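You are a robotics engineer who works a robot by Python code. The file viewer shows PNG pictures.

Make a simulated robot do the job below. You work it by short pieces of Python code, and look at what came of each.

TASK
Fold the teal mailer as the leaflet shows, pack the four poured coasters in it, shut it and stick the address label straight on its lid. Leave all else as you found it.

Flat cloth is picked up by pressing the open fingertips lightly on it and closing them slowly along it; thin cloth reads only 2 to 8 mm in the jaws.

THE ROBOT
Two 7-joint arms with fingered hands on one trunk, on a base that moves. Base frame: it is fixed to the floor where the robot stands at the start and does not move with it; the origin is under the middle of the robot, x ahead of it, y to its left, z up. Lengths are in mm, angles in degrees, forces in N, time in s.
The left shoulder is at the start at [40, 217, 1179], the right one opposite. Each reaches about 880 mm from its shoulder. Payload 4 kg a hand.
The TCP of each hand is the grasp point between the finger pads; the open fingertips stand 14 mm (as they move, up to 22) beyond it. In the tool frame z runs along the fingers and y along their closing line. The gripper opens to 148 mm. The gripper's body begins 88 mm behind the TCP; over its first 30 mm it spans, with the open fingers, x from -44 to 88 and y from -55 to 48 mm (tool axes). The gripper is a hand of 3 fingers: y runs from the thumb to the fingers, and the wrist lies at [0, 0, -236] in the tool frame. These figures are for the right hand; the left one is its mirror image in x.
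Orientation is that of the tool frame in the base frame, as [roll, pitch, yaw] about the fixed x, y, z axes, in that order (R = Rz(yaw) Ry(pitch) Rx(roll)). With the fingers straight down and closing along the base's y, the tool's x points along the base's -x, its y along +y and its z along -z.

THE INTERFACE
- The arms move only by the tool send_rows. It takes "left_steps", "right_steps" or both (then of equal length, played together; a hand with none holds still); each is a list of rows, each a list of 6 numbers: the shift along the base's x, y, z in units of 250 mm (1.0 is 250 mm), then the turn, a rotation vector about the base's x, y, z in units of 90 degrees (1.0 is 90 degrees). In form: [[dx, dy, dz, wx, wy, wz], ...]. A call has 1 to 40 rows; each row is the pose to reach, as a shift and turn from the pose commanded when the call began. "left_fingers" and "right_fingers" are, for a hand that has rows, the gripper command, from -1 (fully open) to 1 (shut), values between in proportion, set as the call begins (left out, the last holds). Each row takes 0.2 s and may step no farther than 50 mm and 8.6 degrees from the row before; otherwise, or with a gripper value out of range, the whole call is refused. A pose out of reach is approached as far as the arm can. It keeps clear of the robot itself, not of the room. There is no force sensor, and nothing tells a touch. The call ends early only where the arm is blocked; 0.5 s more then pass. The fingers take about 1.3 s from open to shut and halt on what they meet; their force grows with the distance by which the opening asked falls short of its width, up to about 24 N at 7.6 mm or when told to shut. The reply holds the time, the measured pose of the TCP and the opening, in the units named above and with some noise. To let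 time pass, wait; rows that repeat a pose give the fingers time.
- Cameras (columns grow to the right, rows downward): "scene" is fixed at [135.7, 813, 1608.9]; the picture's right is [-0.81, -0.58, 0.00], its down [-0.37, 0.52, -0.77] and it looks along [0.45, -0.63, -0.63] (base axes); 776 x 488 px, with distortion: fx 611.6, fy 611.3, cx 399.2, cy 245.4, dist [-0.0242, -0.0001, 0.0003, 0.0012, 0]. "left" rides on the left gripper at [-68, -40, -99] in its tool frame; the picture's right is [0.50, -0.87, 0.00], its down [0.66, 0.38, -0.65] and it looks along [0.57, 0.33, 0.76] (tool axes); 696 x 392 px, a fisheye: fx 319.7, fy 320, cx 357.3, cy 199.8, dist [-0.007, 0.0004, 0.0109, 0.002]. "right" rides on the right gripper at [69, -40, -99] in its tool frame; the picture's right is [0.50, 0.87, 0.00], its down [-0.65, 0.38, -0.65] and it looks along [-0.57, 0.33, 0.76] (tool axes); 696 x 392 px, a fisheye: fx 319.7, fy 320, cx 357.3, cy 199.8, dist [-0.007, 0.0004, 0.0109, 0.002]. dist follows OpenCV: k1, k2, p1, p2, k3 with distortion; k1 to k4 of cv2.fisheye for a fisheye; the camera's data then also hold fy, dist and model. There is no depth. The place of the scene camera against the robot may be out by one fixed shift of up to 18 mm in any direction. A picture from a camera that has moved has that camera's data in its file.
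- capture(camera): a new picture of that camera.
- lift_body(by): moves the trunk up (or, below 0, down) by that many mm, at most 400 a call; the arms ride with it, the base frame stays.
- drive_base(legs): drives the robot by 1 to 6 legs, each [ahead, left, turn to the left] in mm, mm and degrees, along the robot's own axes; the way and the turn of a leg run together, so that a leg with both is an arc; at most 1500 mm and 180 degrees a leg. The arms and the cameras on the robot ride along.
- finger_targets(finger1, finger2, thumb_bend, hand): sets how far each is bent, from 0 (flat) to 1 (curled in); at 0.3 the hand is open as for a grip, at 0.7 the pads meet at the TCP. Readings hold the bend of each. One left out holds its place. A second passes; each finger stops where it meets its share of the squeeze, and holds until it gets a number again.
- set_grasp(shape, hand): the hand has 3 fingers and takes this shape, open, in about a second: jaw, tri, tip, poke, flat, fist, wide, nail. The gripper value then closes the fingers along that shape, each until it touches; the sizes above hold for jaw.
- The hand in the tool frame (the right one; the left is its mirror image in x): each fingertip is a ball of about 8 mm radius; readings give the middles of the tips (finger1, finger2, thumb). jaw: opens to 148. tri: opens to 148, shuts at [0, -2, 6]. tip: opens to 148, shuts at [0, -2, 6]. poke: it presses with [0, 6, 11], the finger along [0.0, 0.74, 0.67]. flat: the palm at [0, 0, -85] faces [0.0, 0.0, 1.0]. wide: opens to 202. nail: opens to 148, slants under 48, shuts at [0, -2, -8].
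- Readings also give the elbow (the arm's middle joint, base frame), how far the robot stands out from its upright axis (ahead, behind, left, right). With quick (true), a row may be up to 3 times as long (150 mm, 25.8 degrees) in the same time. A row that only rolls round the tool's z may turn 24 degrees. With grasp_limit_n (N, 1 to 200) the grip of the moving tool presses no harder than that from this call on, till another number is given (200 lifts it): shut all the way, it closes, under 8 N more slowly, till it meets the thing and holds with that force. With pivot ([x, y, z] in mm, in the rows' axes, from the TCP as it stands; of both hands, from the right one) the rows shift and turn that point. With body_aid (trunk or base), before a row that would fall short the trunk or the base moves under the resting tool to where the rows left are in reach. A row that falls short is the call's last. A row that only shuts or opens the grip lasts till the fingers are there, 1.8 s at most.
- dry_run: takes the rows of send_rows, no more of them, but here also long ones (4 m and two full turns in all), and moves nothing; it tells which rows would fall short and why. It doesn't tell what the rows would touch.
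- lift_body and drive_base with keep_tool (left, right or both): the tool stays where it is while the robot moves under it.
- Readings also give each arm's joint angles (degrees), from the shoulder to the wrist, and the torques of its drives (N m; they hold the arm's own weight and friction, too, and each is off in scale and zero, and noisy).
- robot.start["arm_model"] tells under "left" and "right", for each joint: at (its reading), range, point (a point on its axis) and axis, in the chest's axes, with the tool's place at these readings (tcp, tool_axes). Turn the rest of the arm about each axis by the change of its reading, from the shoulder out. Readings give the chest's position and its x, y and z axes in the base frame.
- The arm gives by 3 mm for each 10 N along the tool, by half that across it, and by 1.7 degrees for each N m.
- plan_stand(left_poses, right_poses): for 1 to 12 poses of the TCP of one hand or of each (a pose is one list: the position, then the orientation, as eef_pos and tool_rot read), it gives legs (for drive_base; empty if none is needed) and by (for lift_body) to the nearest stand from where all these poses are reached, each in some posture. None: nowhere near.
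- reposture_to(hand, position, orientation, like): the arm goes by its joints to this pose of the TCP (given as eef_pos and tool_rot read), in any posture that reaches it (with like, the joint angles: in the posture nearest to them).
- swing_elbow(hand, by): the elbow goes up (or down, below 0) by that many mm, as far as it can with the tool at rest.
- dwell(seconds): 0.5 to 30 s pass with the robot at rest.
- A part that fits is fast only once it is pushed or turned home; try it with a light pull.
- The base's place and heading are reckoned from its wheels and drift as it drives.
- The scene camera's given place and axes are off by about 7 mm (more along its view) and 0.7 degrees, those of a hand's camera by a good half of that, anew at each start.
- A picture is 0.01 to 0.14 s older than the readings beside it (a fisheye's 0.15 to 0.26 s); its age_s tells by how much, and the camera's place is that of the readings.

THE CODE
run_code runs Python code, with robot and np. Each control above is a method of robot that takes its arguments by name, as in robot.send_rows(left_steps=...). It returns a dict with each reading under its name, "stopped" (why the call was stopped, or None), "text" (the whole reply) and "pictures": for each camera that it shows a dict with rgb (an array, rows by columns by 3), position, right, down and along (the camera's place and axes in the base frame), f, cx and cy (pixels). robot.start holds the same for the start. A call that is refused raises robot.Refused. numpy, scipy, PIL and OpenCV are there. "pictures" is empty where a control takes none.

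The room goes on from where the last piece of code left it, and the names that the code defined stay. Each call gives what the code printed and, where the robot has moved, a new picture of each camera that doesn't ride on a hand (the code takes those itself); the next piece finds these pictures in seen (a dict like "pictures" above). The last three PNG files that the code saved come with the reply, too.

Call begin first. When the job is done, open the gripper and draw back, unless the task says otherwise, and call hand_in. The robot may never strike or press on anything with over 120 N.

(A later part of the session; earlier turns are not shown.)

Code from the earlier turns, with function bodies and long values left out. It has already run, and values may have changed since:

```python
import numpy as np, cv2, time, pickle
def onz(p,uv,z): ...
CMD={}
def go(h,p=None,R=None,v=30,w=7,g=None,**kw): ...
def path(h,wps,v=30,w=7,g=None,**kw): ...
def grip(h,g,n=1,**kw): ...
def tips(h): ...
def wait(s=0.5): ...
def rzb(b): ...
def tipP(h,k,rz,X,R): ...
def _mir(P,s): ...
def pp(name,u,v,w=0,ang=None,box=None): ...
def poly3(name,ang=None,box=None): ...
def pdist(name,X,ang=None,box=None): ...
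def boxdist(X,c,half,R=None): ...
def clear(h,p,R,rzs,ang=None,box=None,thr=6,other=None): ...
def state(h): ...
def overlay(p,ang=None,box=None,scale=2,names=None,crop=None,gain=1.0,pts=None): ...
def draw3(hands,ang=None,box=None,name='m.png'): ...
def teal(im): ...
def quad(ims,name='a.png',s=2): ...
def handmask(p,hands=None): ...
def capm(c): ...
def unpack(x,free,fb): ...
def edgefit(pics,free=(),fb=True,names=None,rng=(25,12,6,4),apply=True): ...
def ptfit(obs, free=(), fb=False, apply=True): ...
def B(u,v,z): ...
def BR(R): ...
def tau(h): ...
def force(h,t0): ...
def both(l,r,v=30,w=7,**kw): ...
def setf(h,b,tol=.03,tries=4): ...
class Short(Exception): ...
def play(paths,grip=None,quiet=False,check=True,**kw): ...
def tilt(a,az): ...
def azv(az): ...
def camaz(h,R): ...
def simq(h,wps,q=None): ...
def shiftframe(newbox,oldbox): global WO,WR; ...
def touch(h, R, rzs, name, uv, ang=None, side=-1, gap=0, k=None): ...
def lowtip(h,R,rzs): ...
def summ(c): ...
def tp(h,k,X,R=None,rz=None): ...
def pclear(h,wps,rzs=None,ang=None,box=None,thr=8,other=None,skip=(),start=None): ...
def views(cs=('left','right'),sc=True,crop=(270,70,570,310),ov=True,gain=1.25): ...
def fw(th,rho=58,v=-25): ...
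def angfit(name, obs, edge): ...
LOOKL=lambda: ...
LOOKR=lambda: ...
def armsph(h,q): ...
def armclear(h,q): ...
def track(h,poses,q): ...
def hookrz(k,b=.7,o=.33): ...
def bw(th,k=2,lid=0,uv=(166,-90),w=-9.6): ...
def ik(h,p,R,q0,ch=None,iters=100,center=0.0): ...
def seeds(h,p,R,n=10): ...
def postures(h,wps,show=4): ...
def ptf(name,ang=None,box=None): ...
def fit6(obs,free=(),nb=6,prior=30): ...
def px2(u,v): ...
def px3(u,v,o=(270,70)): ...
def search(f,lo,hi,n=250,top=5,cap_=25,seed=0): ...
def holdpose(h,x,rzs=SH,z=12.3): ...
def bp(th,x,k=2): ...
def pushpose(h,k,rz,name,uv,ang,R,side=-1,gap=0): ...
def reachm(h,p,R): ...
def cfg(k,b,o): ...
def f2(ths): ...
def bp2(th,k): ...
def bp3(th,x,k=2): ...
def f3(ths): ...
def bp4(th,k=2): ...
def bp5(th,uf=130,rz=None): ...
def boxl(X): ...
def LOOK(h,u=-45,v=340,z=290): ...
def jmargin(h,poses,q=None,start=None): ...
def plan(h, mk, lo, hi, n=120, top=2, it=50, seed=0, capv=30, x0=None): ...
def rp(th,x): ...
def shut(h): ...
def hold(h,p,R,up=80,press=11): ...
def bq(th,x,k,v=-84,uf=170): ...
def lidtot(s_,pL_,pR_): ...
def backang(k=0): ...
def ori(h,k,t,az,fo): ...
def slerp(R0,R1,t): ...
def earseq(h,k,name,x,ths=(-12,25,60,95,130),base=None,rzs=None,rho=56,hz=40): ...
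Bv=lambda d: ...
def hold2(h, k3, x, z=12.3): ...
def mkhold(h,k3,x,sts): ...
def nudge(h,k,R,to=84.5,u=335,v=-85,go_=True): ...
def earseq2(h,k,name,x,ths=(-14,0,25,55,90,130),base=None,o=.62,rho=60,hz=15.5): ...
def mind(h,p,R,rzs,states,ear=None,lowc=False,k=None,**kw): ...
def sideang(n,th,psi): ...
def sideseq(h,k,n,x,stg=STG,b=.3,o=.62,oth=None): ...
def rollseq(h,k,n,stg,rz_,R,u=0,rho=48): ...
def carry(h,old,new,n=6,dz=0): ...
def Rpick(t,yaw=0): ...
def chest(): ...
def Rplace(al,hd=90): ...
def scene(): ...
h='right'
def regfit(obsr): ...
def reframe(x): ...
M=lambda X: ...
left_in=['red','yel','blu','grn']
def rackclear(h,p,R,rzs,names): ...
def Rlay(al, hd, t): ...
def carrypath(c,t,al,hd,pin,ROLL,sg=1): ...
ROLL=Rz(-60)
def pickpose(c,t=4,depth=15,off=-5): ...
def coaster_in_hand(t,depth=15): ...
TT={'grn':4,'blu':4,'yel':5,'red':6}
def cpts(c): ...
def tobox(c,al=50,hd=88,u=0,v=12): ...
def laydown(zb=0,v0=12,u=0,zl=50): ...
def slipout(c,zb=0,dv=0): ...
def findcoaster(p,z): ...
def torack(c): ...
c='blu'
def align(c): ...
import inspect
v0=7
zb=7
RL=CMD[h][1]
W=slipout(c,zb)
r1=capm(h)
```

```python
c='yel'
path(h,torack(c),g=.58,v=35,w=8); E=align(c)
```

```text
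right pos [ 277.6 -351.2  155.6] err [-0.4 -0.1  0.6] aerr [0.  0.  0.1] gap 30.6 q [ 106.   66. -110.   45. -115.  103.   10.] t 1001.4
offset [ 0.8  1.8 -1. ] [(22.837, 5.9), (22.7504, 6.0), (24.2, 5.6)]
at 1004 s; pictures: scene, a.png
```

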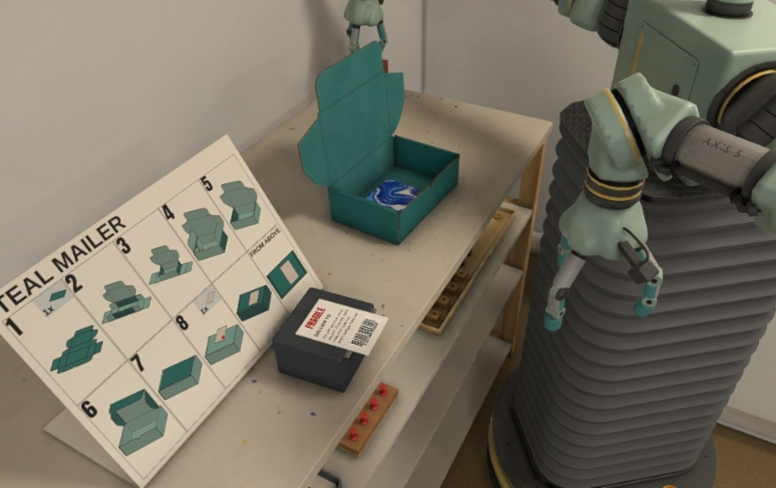

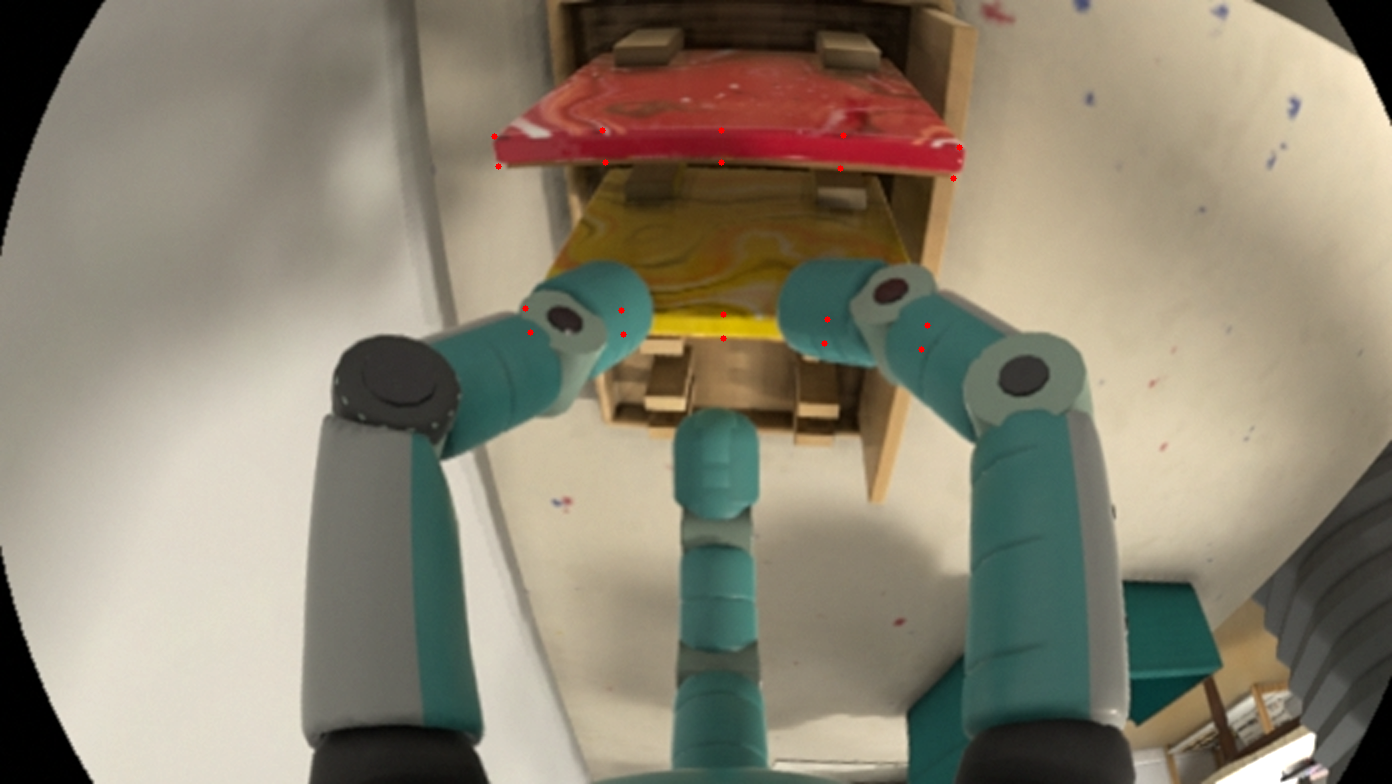

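```python
p,R=pickpose(c,TT[c]); R=R*ROLL; p=p-E*.5
go(h,p,R,v=6); grip(h,1,n=6,grasp_limit_n=16); go(h,p+[0,0,10],R,v=5)
r1=capm(h); overlay(r1,names=[],gain=1.3).save('a.png')
go(h,p+[-2,0,78],R,v=10)
r1=capm(h); overlay(r1,names=[],gain=1.3).save('b.png')
```

```text
right pos [ 277.7 -351.3   96.4] err [0.1 0.6 1. ] aerr [-0.  -0.1  0. ] gap 30.6 q [  96.   67. -106.   47. -110.   94.   15.] t 1006.0
right pos [ 276.6 -351.6   95.1] err [-1.   0.3 -0.3] aerr [-0.  -0.1  0. ] gap 8.3 q [  96.   67. -106.   47. -110.   94.   15.] t 1008.0
right pos [ 276.7 -350.9  106.3] err [-0.9  1.   0.9] aerr [-0.1 -0.2  0. ] gap 8.3 q [  98.   67. -107.   47. -111.   96.   14.] t 1009.0
right pos [ 275.  -350.9  173.4] err [-0.6  1.  -0. ] aerr [-0.  -0.1  0. ] gap 7.6 q [ 108.   67. -110.   47. -118.  106.    9.] t 1011.1
at 1011 s; pictures: scene, a.png, b.png
```

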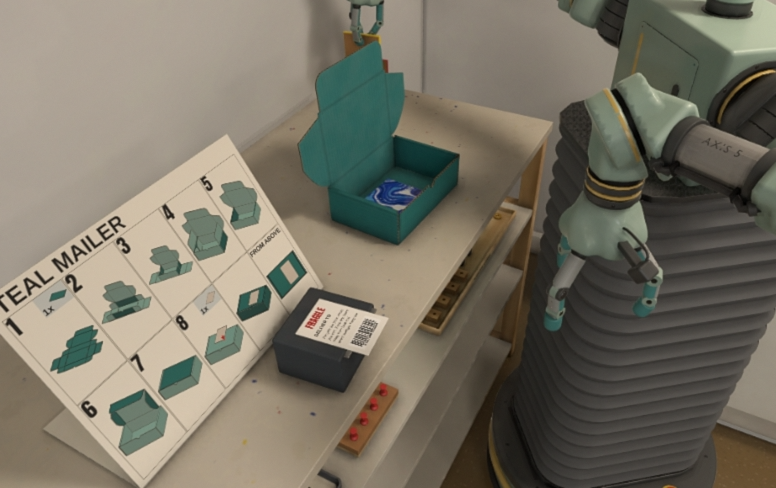

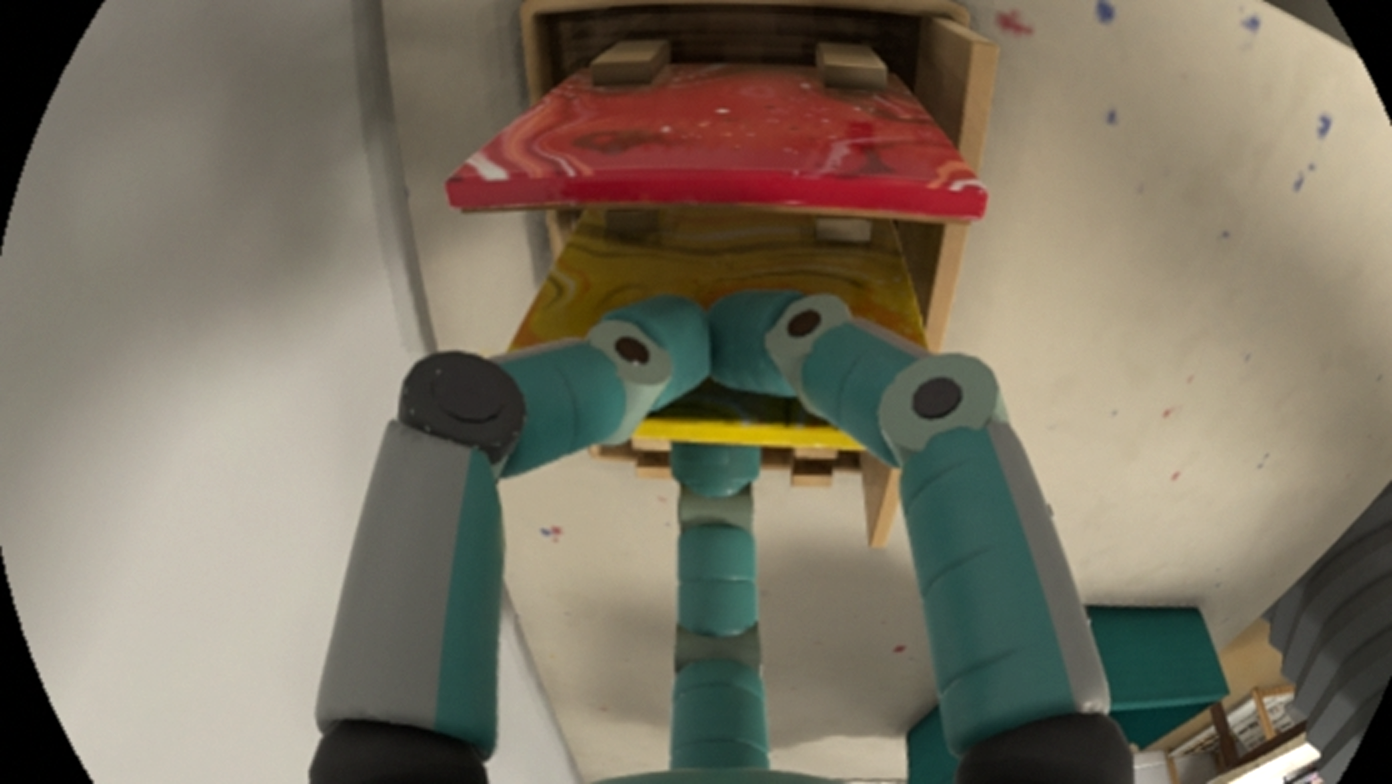

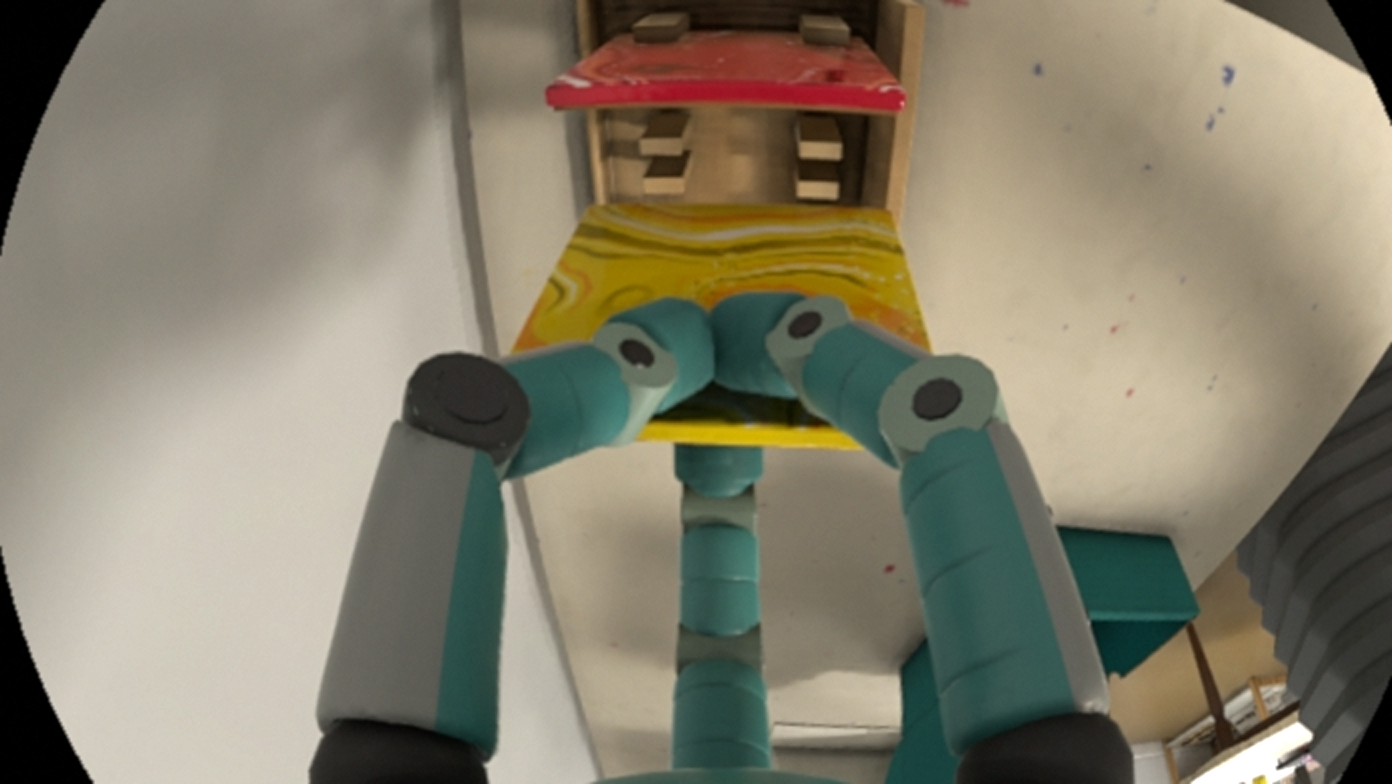

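```python
left_in.remove(c); v0=3; zb=14
path(h,tobox(c,v=v0,u=-2),v=25,w=7); RL=CMD[h][1]
W=laydown(zb,v0,u=-2); go(h,W[0][0]+[0,0,6],RL,v=15)
r1=capm(h); overlay(r1,names=[],gain=1.4).save('a.png')
path(h,W,v=4)
r1=capm(h); overlay(r1,names=[],gain=1.4).save('b.png')
print(boxl(tips(h)))
```

```text
right pos [ -8.   19.6 114.5] err [ 0.9  1.3 -0.5] aerr [0.1 0.2 0.3] gap 8.5 q [ 101.   67. -115.  122. -106.   40.  -64.] t 1022.0
right pos [-8.3 19.9 95.5] err [ 0.6  1.7 -0.5] aerr [0.2 0.1 0.3] gap 8.5 q [  98.   67. -115.  122. -108.   38.  -62.] t 1023.0
right pos [-10.6  -3.4  66. ] err [-0.1  2.1  2. ] aerr [0.7 0.  0.3] gap 8.4 q [  93.   70. -116.  122. -110.   33.  -64.] t 1026.1
[[  0.7 -11.2  67.3]
 [ -3.4 -26.8  50.4]
 [ -9.9 -13.9  66.3]]
at 1026 s; pictures: scene, a.png, b.png
```

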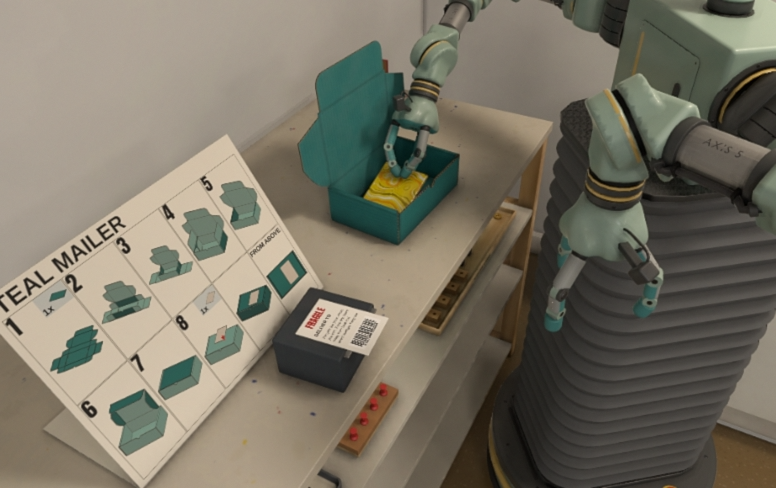

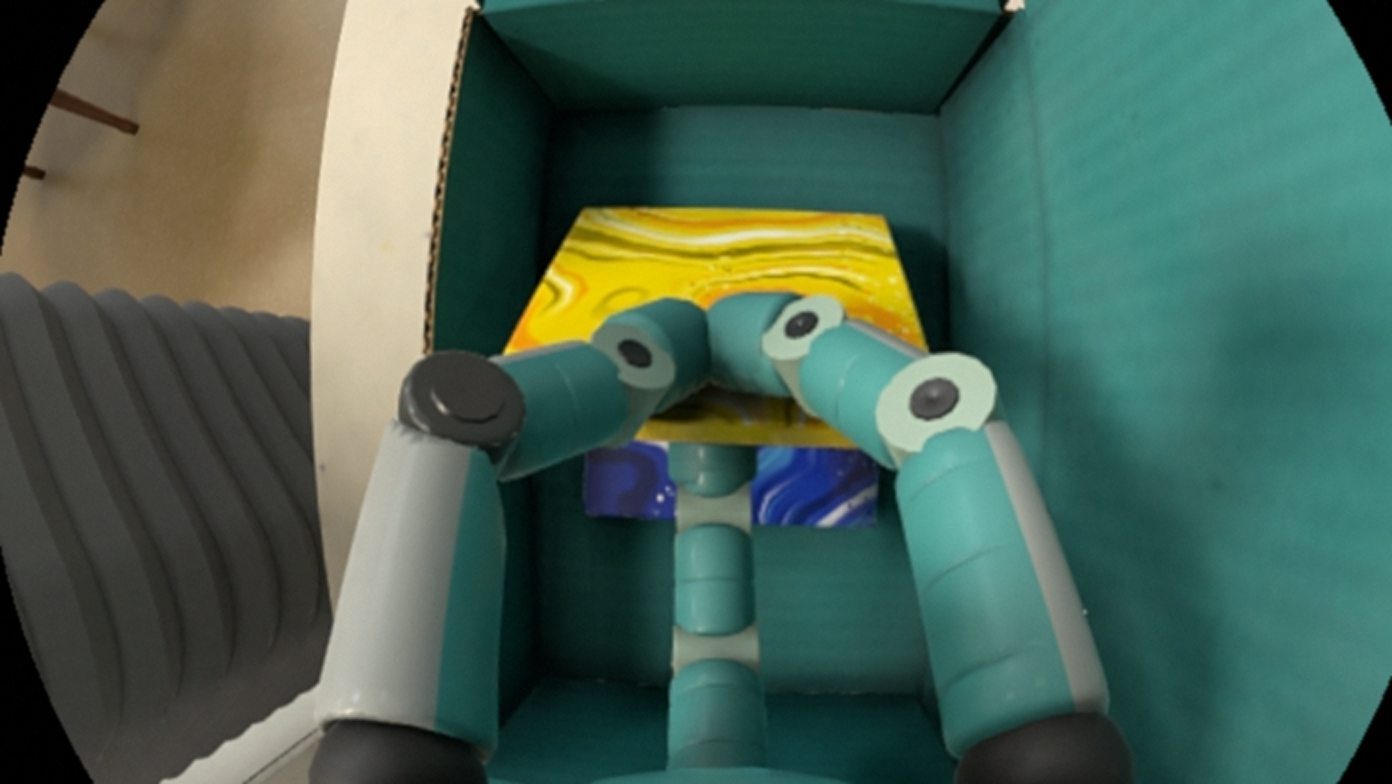

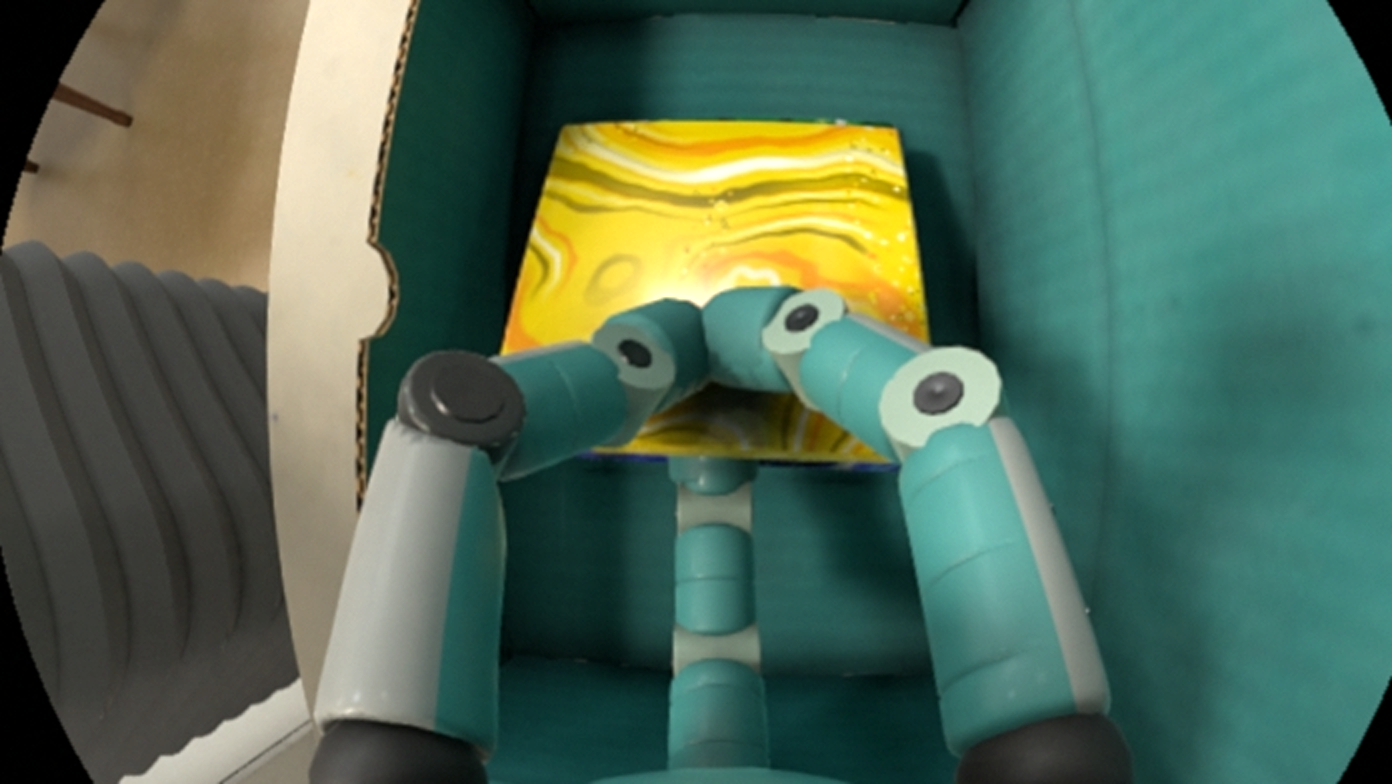

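```python
grip(h,.3,n=4); wait(.6); print(boxl(tips(h)))
r1=capm(h); overlay(r1,names=[],gain=1.4).save('a.png')
W=slipout(c,zb); path(h,W,v=4,w=3); go(h,W[-1][0]+[0,10,100],W[-1][1],v=15)
go(h,B(0,-10,140),Rlay(55,88,4)*ROLL,v=15)
r1=capm(h); overlay(r1,gain=1.4).save('b.png')
```

```text
right pos [-11.1  -5.   63.1] err [-0.6  0.4 -0.9] aerr [0.1 0.1 0.1] gap 51.4 q [  93.   69. -116.  122. -110.   34.  -64.] t 1028.0
[[ 27.   -2.5  68.1]
 [ -4.5 -42.9  37.6]
 [-31.8  -4.2  72.1]]
right pos [-13.4 -18.5  47.8] err [-1.   0.9 -1. ] aerr [0.1 0.1 0.3] gap 50.9 q [ 102.   58. -123.  118. -109.   55.  -64.] t 1032.2
right pos [-12.1  -7.3 148.9] err [0.3 2.1 0.1] aerr [0.3 0.1 0.3] gap 51.7 q [ 114.   59. -118.  119. -100.   68.  -71.] t 1034.2
right pos [ -8.3   6.2 141.6] err [-0.5  1.1  1.6] aerr [ 0.1 -0.   0.2] gap 51.7 q [ 106.   67. -114.  124. -104.   51.  -65.] t 1035.4
at 1035 s; pictures: scene, a.png, b.png
```

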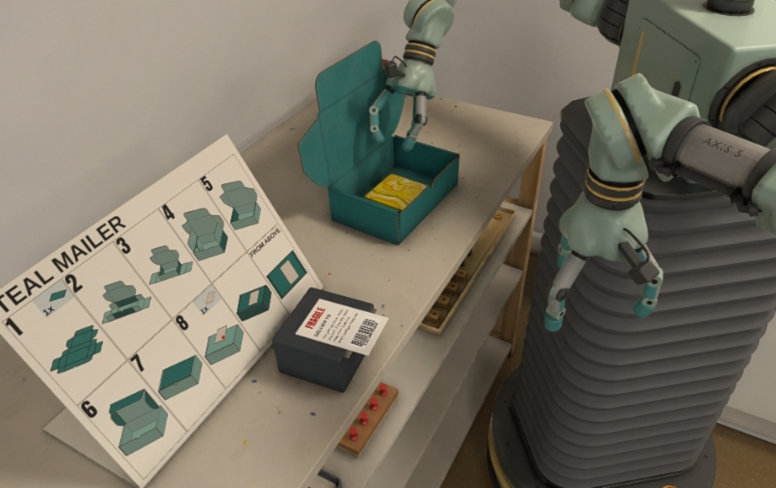

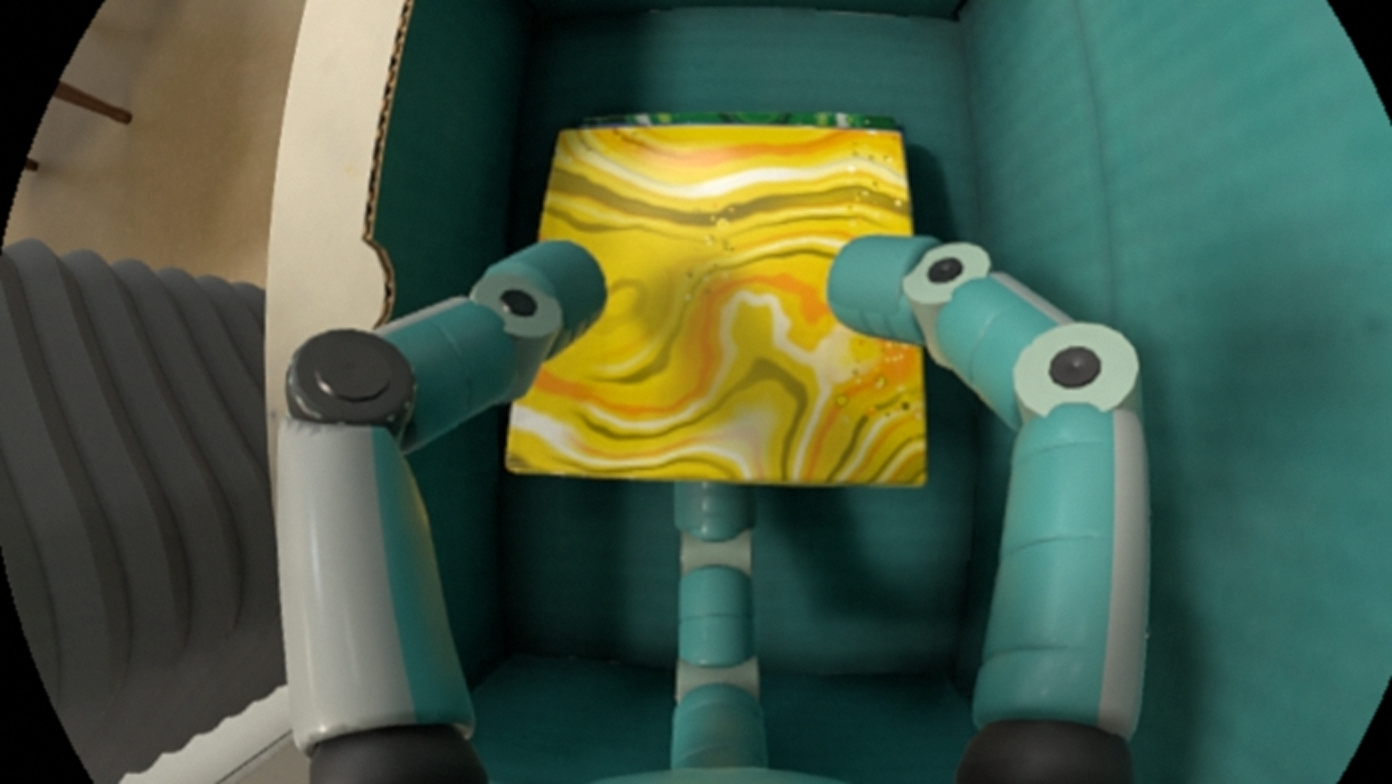

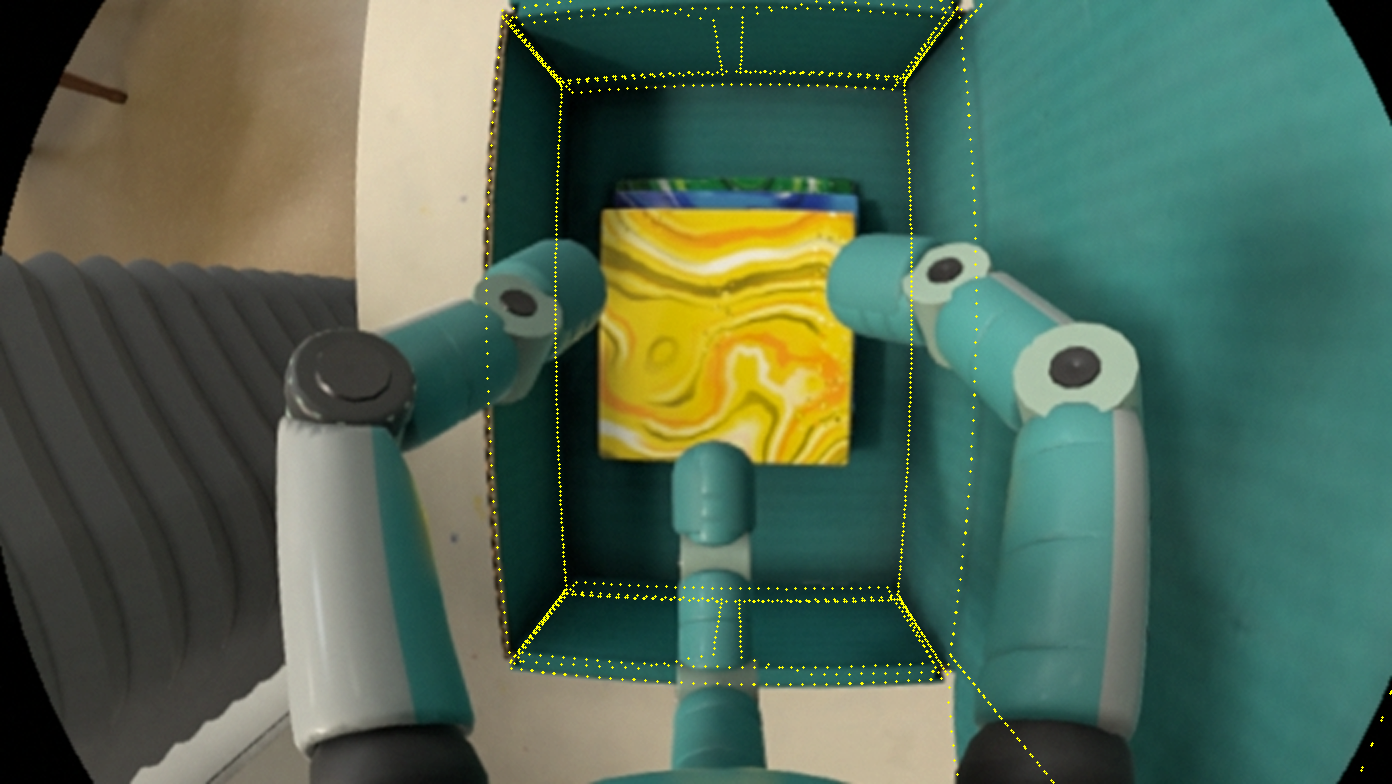

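```python
for px in [(603,210),(855,212),(599,458),(848,464)]:
    try: print(boxl(onz(r1,np.array(px)/2,24)))
    except Exception as e: print(e)
c='red'
path(h,torack(c),g=.58,v=35,w=8); E=align(c)
```

```text
[[-49.8  50.4  24. ]]
[[48.7 49.1 24. ]]
[[-52.1 -48.1  24. ]]
[[ 46.9 -49.5  24. ]]
right pos [ 281.3 -393.5  155.4] err [0.2 1.1 1. ] aerr [ 0.  -0.1 -0. ] gap 31.9 q [ 105.   68. -111.   41. -113.  101.    4.] t 1043.6
offset [ 0.2  0.9 -0.2] [(23.3834, 5.6), (23.306600000000003, 6.4), (22.3, 6.7)]
at 1046 s; pictures: scene, a.png
```

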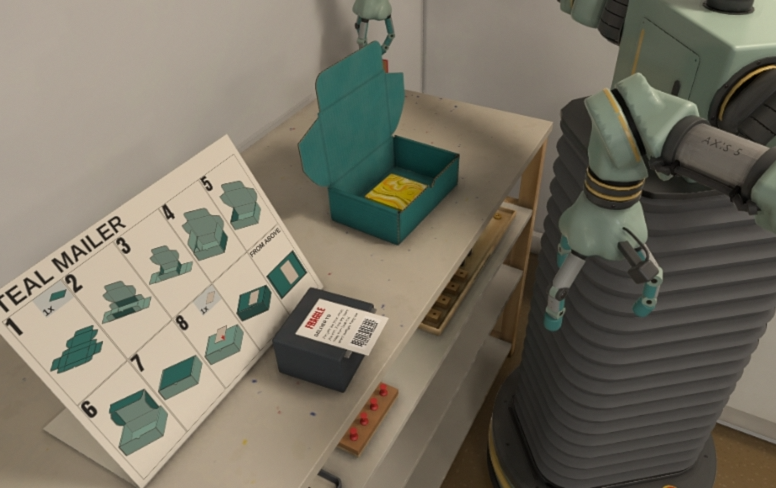

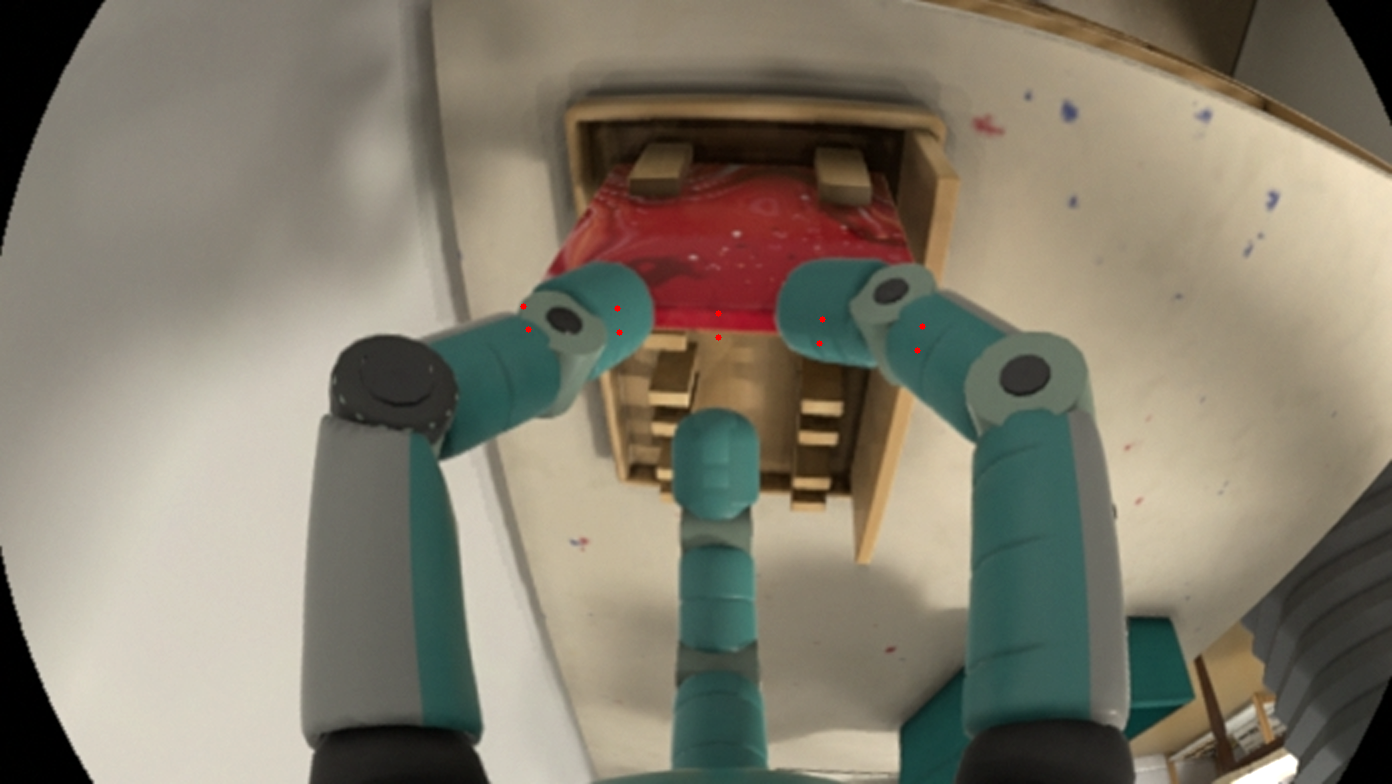

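```python
p,R=pickpose(c,TT[c]); R=R*ROLL; p=p-E+[0,-1,0]
go(h,p,R,v=6); grip(h,1,n=6,grasp_limit_n=16); go(h,p+[0,0,10],R,v=5)
r1=capm(h); overlay(r1,names=[],gain=1.3).save('a.png')
go(h,p+[-2,0,78],R,v=10)
r1=capm(h); overlay(r1,names=[],gain=1.3).save('b.png')
```

```text
right pos [ 280.7 -394.4   94.8] err [-0.2  2.1  0.2] aerr [ 0.1 -0.2 -0.1] gap 31.9 q [  95.   69. -107.   41. -107.   92.    8.] t 1047.7
right pos [ 280.5 -394.5   94.4] err [-0.3  2.  -0.2] aerr [ 0.1 -0.2 -0.1] gap 9.6 q [  95.   69. -107.   41. -107.   92.    8.] t 1050.0
right pos [ 282.3 -394.7  104.2] err [ 1.5  1.8 -0.4] aerr [ 0.1 -0.2 -0.1] gap 8.7 q [  97.   69. -108.   41. -108.   93.    8.] t 1050.9
right pos [ 277.8 -395.1  171.9] err [-1.   1.3 -0.7] aerr [ 0.1 -0.2 -0.1] gap 8.7 q [ 108.   68. -111.   41. -116.  104.    3.] t 1053.0
at 1053 s; pictures: scene, a.png, b.png
```

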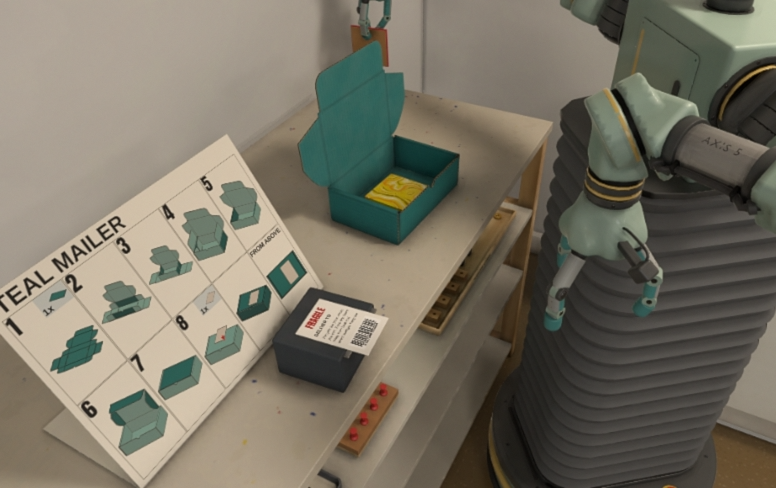

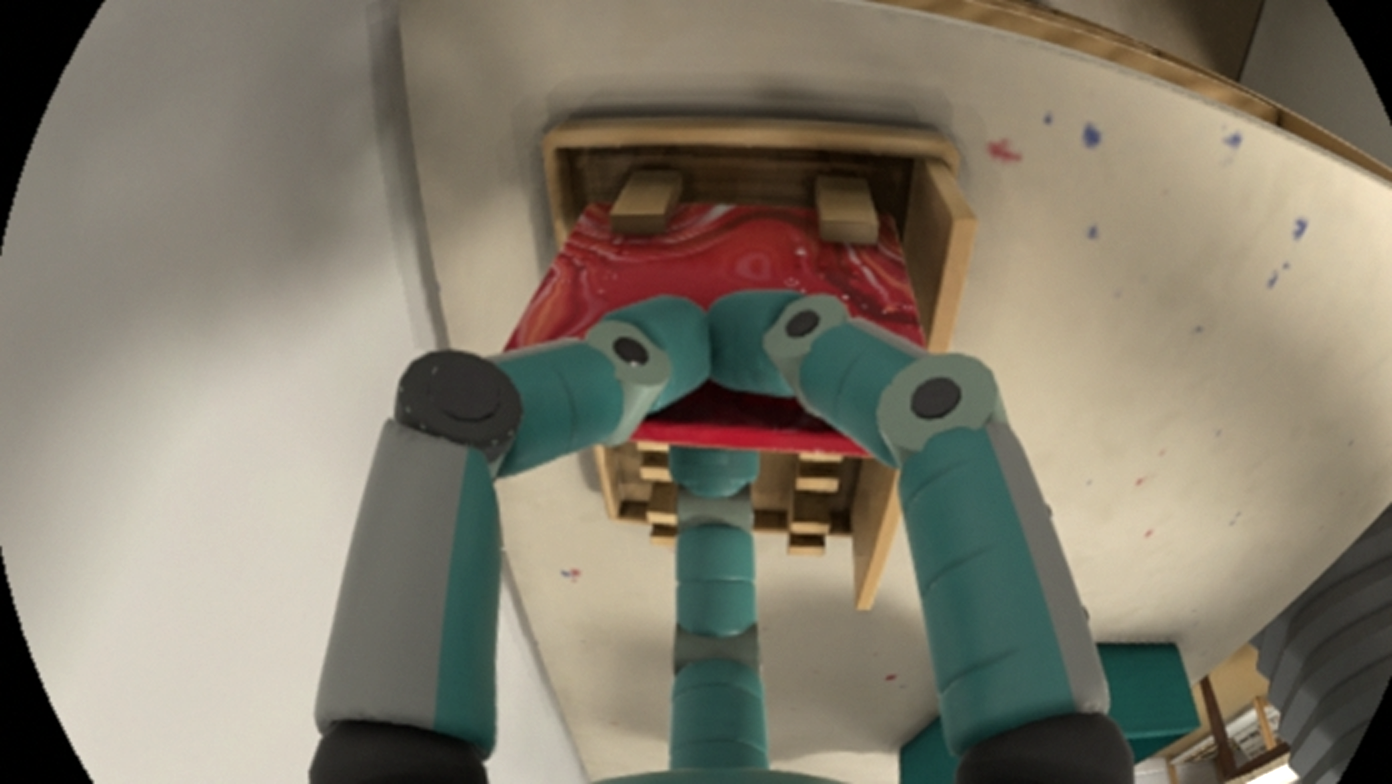

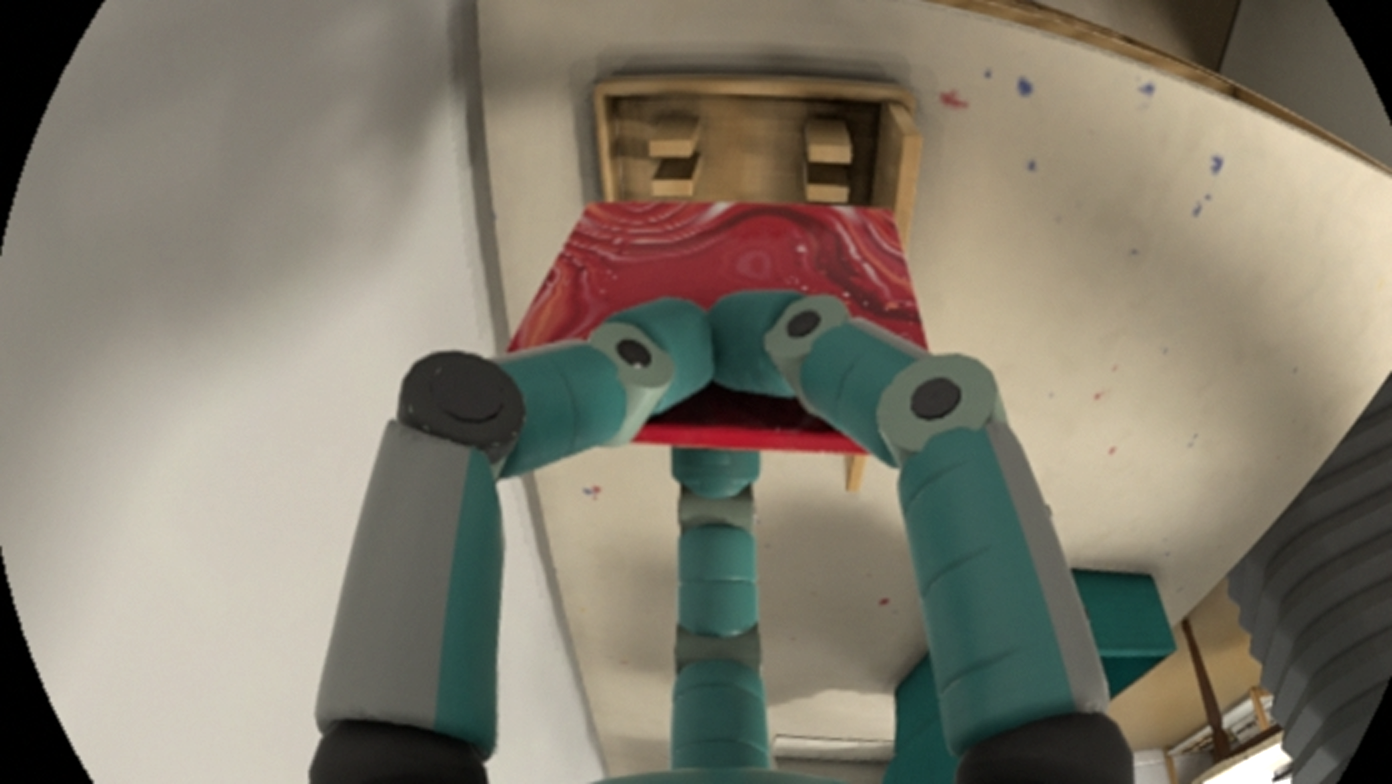

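```python
left_in.remove(c); v0=-4; zb=21
path(h,tobox(c,v=v0,u=-2),v=25,w=7); RL=CMD[h][1]
W=laydown(zb,v0,u=-2); go(h,W[0][0]+[0,0,6],RL,v=15)
r1=capm(h); overlay(r1,names=[],gain=1.4).save('a.png')
path(h,W,v=4)
r1=capm(h); overlay(r1,names=[],gain=1.4).save('b.png')
print(boxl(tips(h)))
```

```text
right pos [ -8.   13.2 114.8] err [ 1.4  2.  -0.2] aerr [ 0.  0. -0.] gap 9.0 q [  98.   68. -112.  122. -104.   42.  -67.] t 1064.0
right pos [-10.   12.4 103.2] err [-0.7  1.1  0.2] aerr [ 0.   0.  -0.1] gap 9.0 q [  96.   68. -112.  122. -105.   40.  -66.] t 1064.7
right pos [-10.9 -10.9  73.9] err [0.  1.6 2.9] aerr [ 0.7 -0.1 -0. ] gap 9.1 q [  91.   72. -113.  122. -106.   35.  -69.] t 1067.5
[[  2.  -19.   74.2]
 [ -3.  -34.5  58.8]
 [ -8.8 -21.3  75.2]]
at 1068 s; pictures: scene, a.png, b.png
```

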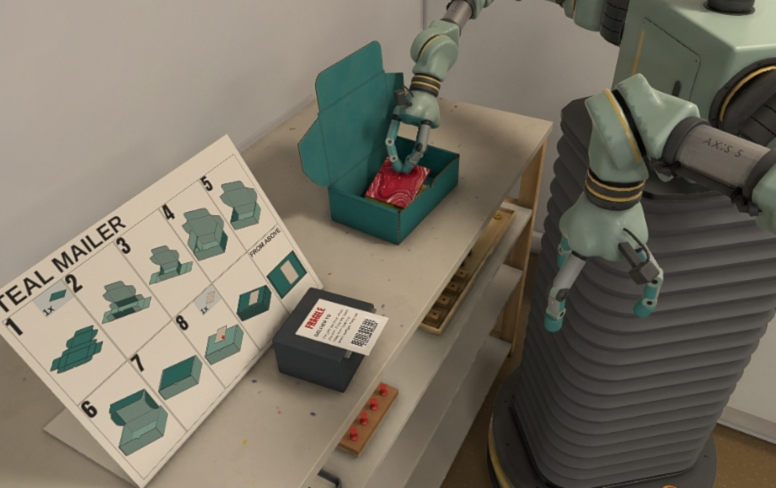

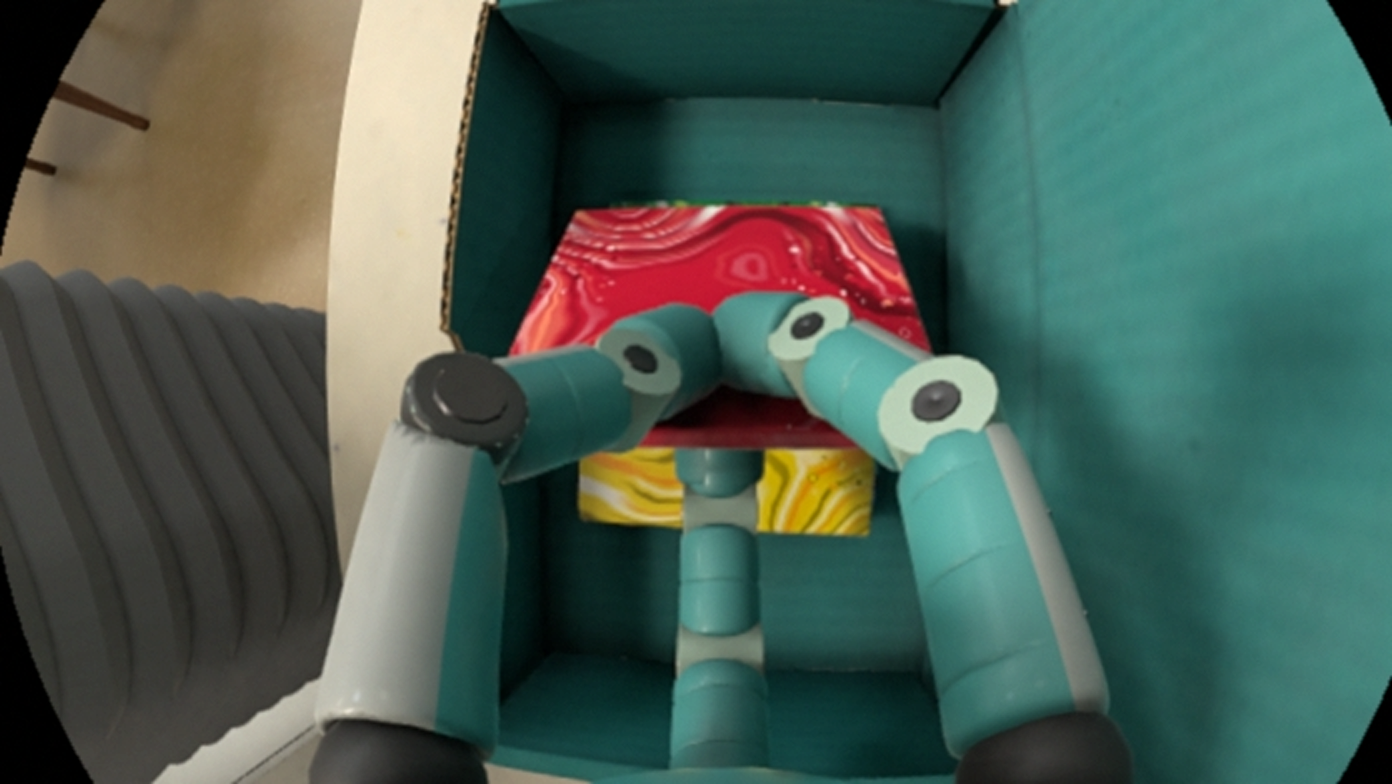

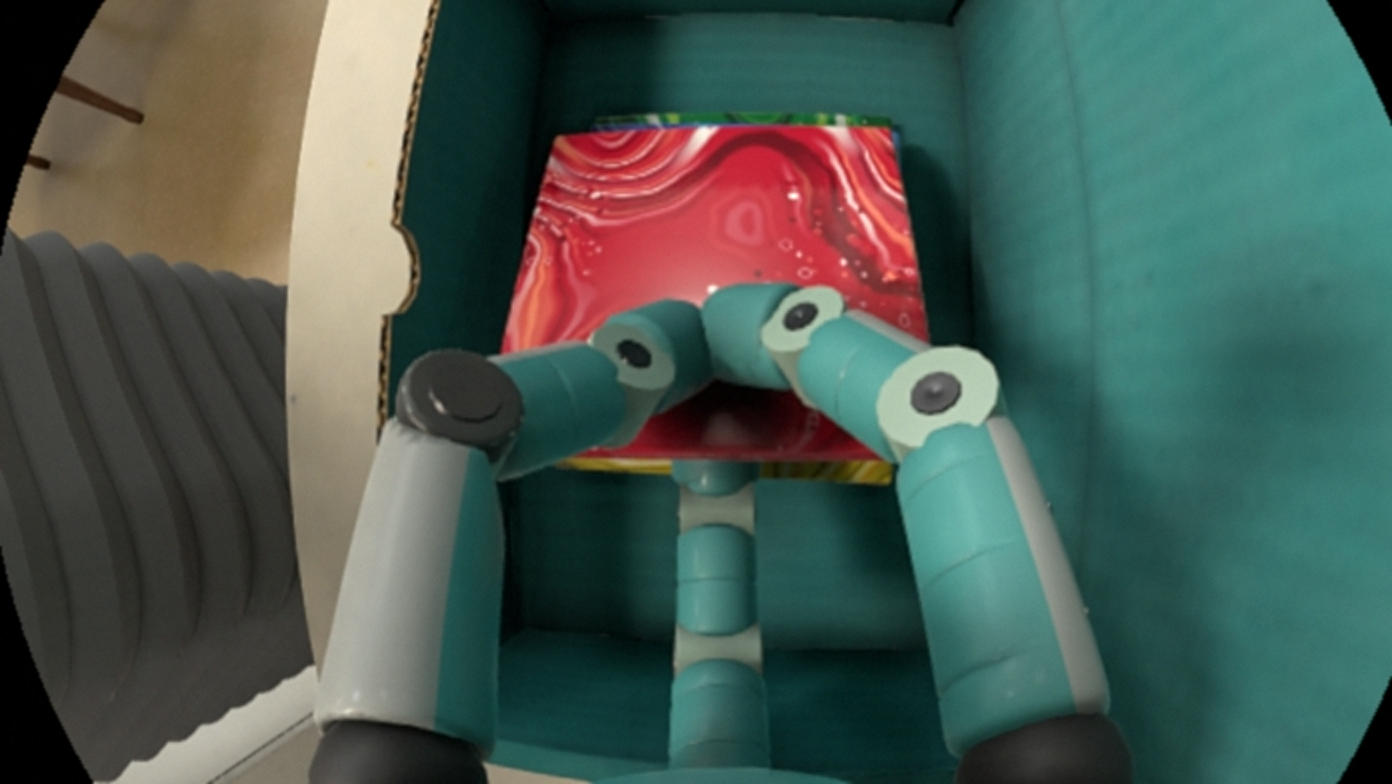

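```python
grip(h,.3,n=4); wait(.6); print(boxl(tips(h)))
r1=capm(h); overlay(r1,names=[],gain=1.4).save('a.png')
W=slipout(c,zb)
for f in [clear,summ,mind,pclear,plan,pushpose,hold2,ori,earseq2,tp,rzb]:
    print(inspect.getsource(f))
```

```text
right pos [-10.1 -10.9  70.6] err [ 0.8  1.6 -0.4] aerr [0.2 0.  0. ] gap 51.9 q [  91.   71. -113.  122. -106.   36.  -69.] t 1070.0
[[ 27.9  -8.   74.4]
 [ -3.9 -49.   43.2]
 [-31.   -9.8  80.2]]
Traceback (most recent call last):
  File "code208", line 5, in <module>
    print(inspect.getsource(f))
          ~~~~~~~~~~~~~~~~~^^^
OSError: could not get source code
at 1071 s; pictures: scene, a.png
```

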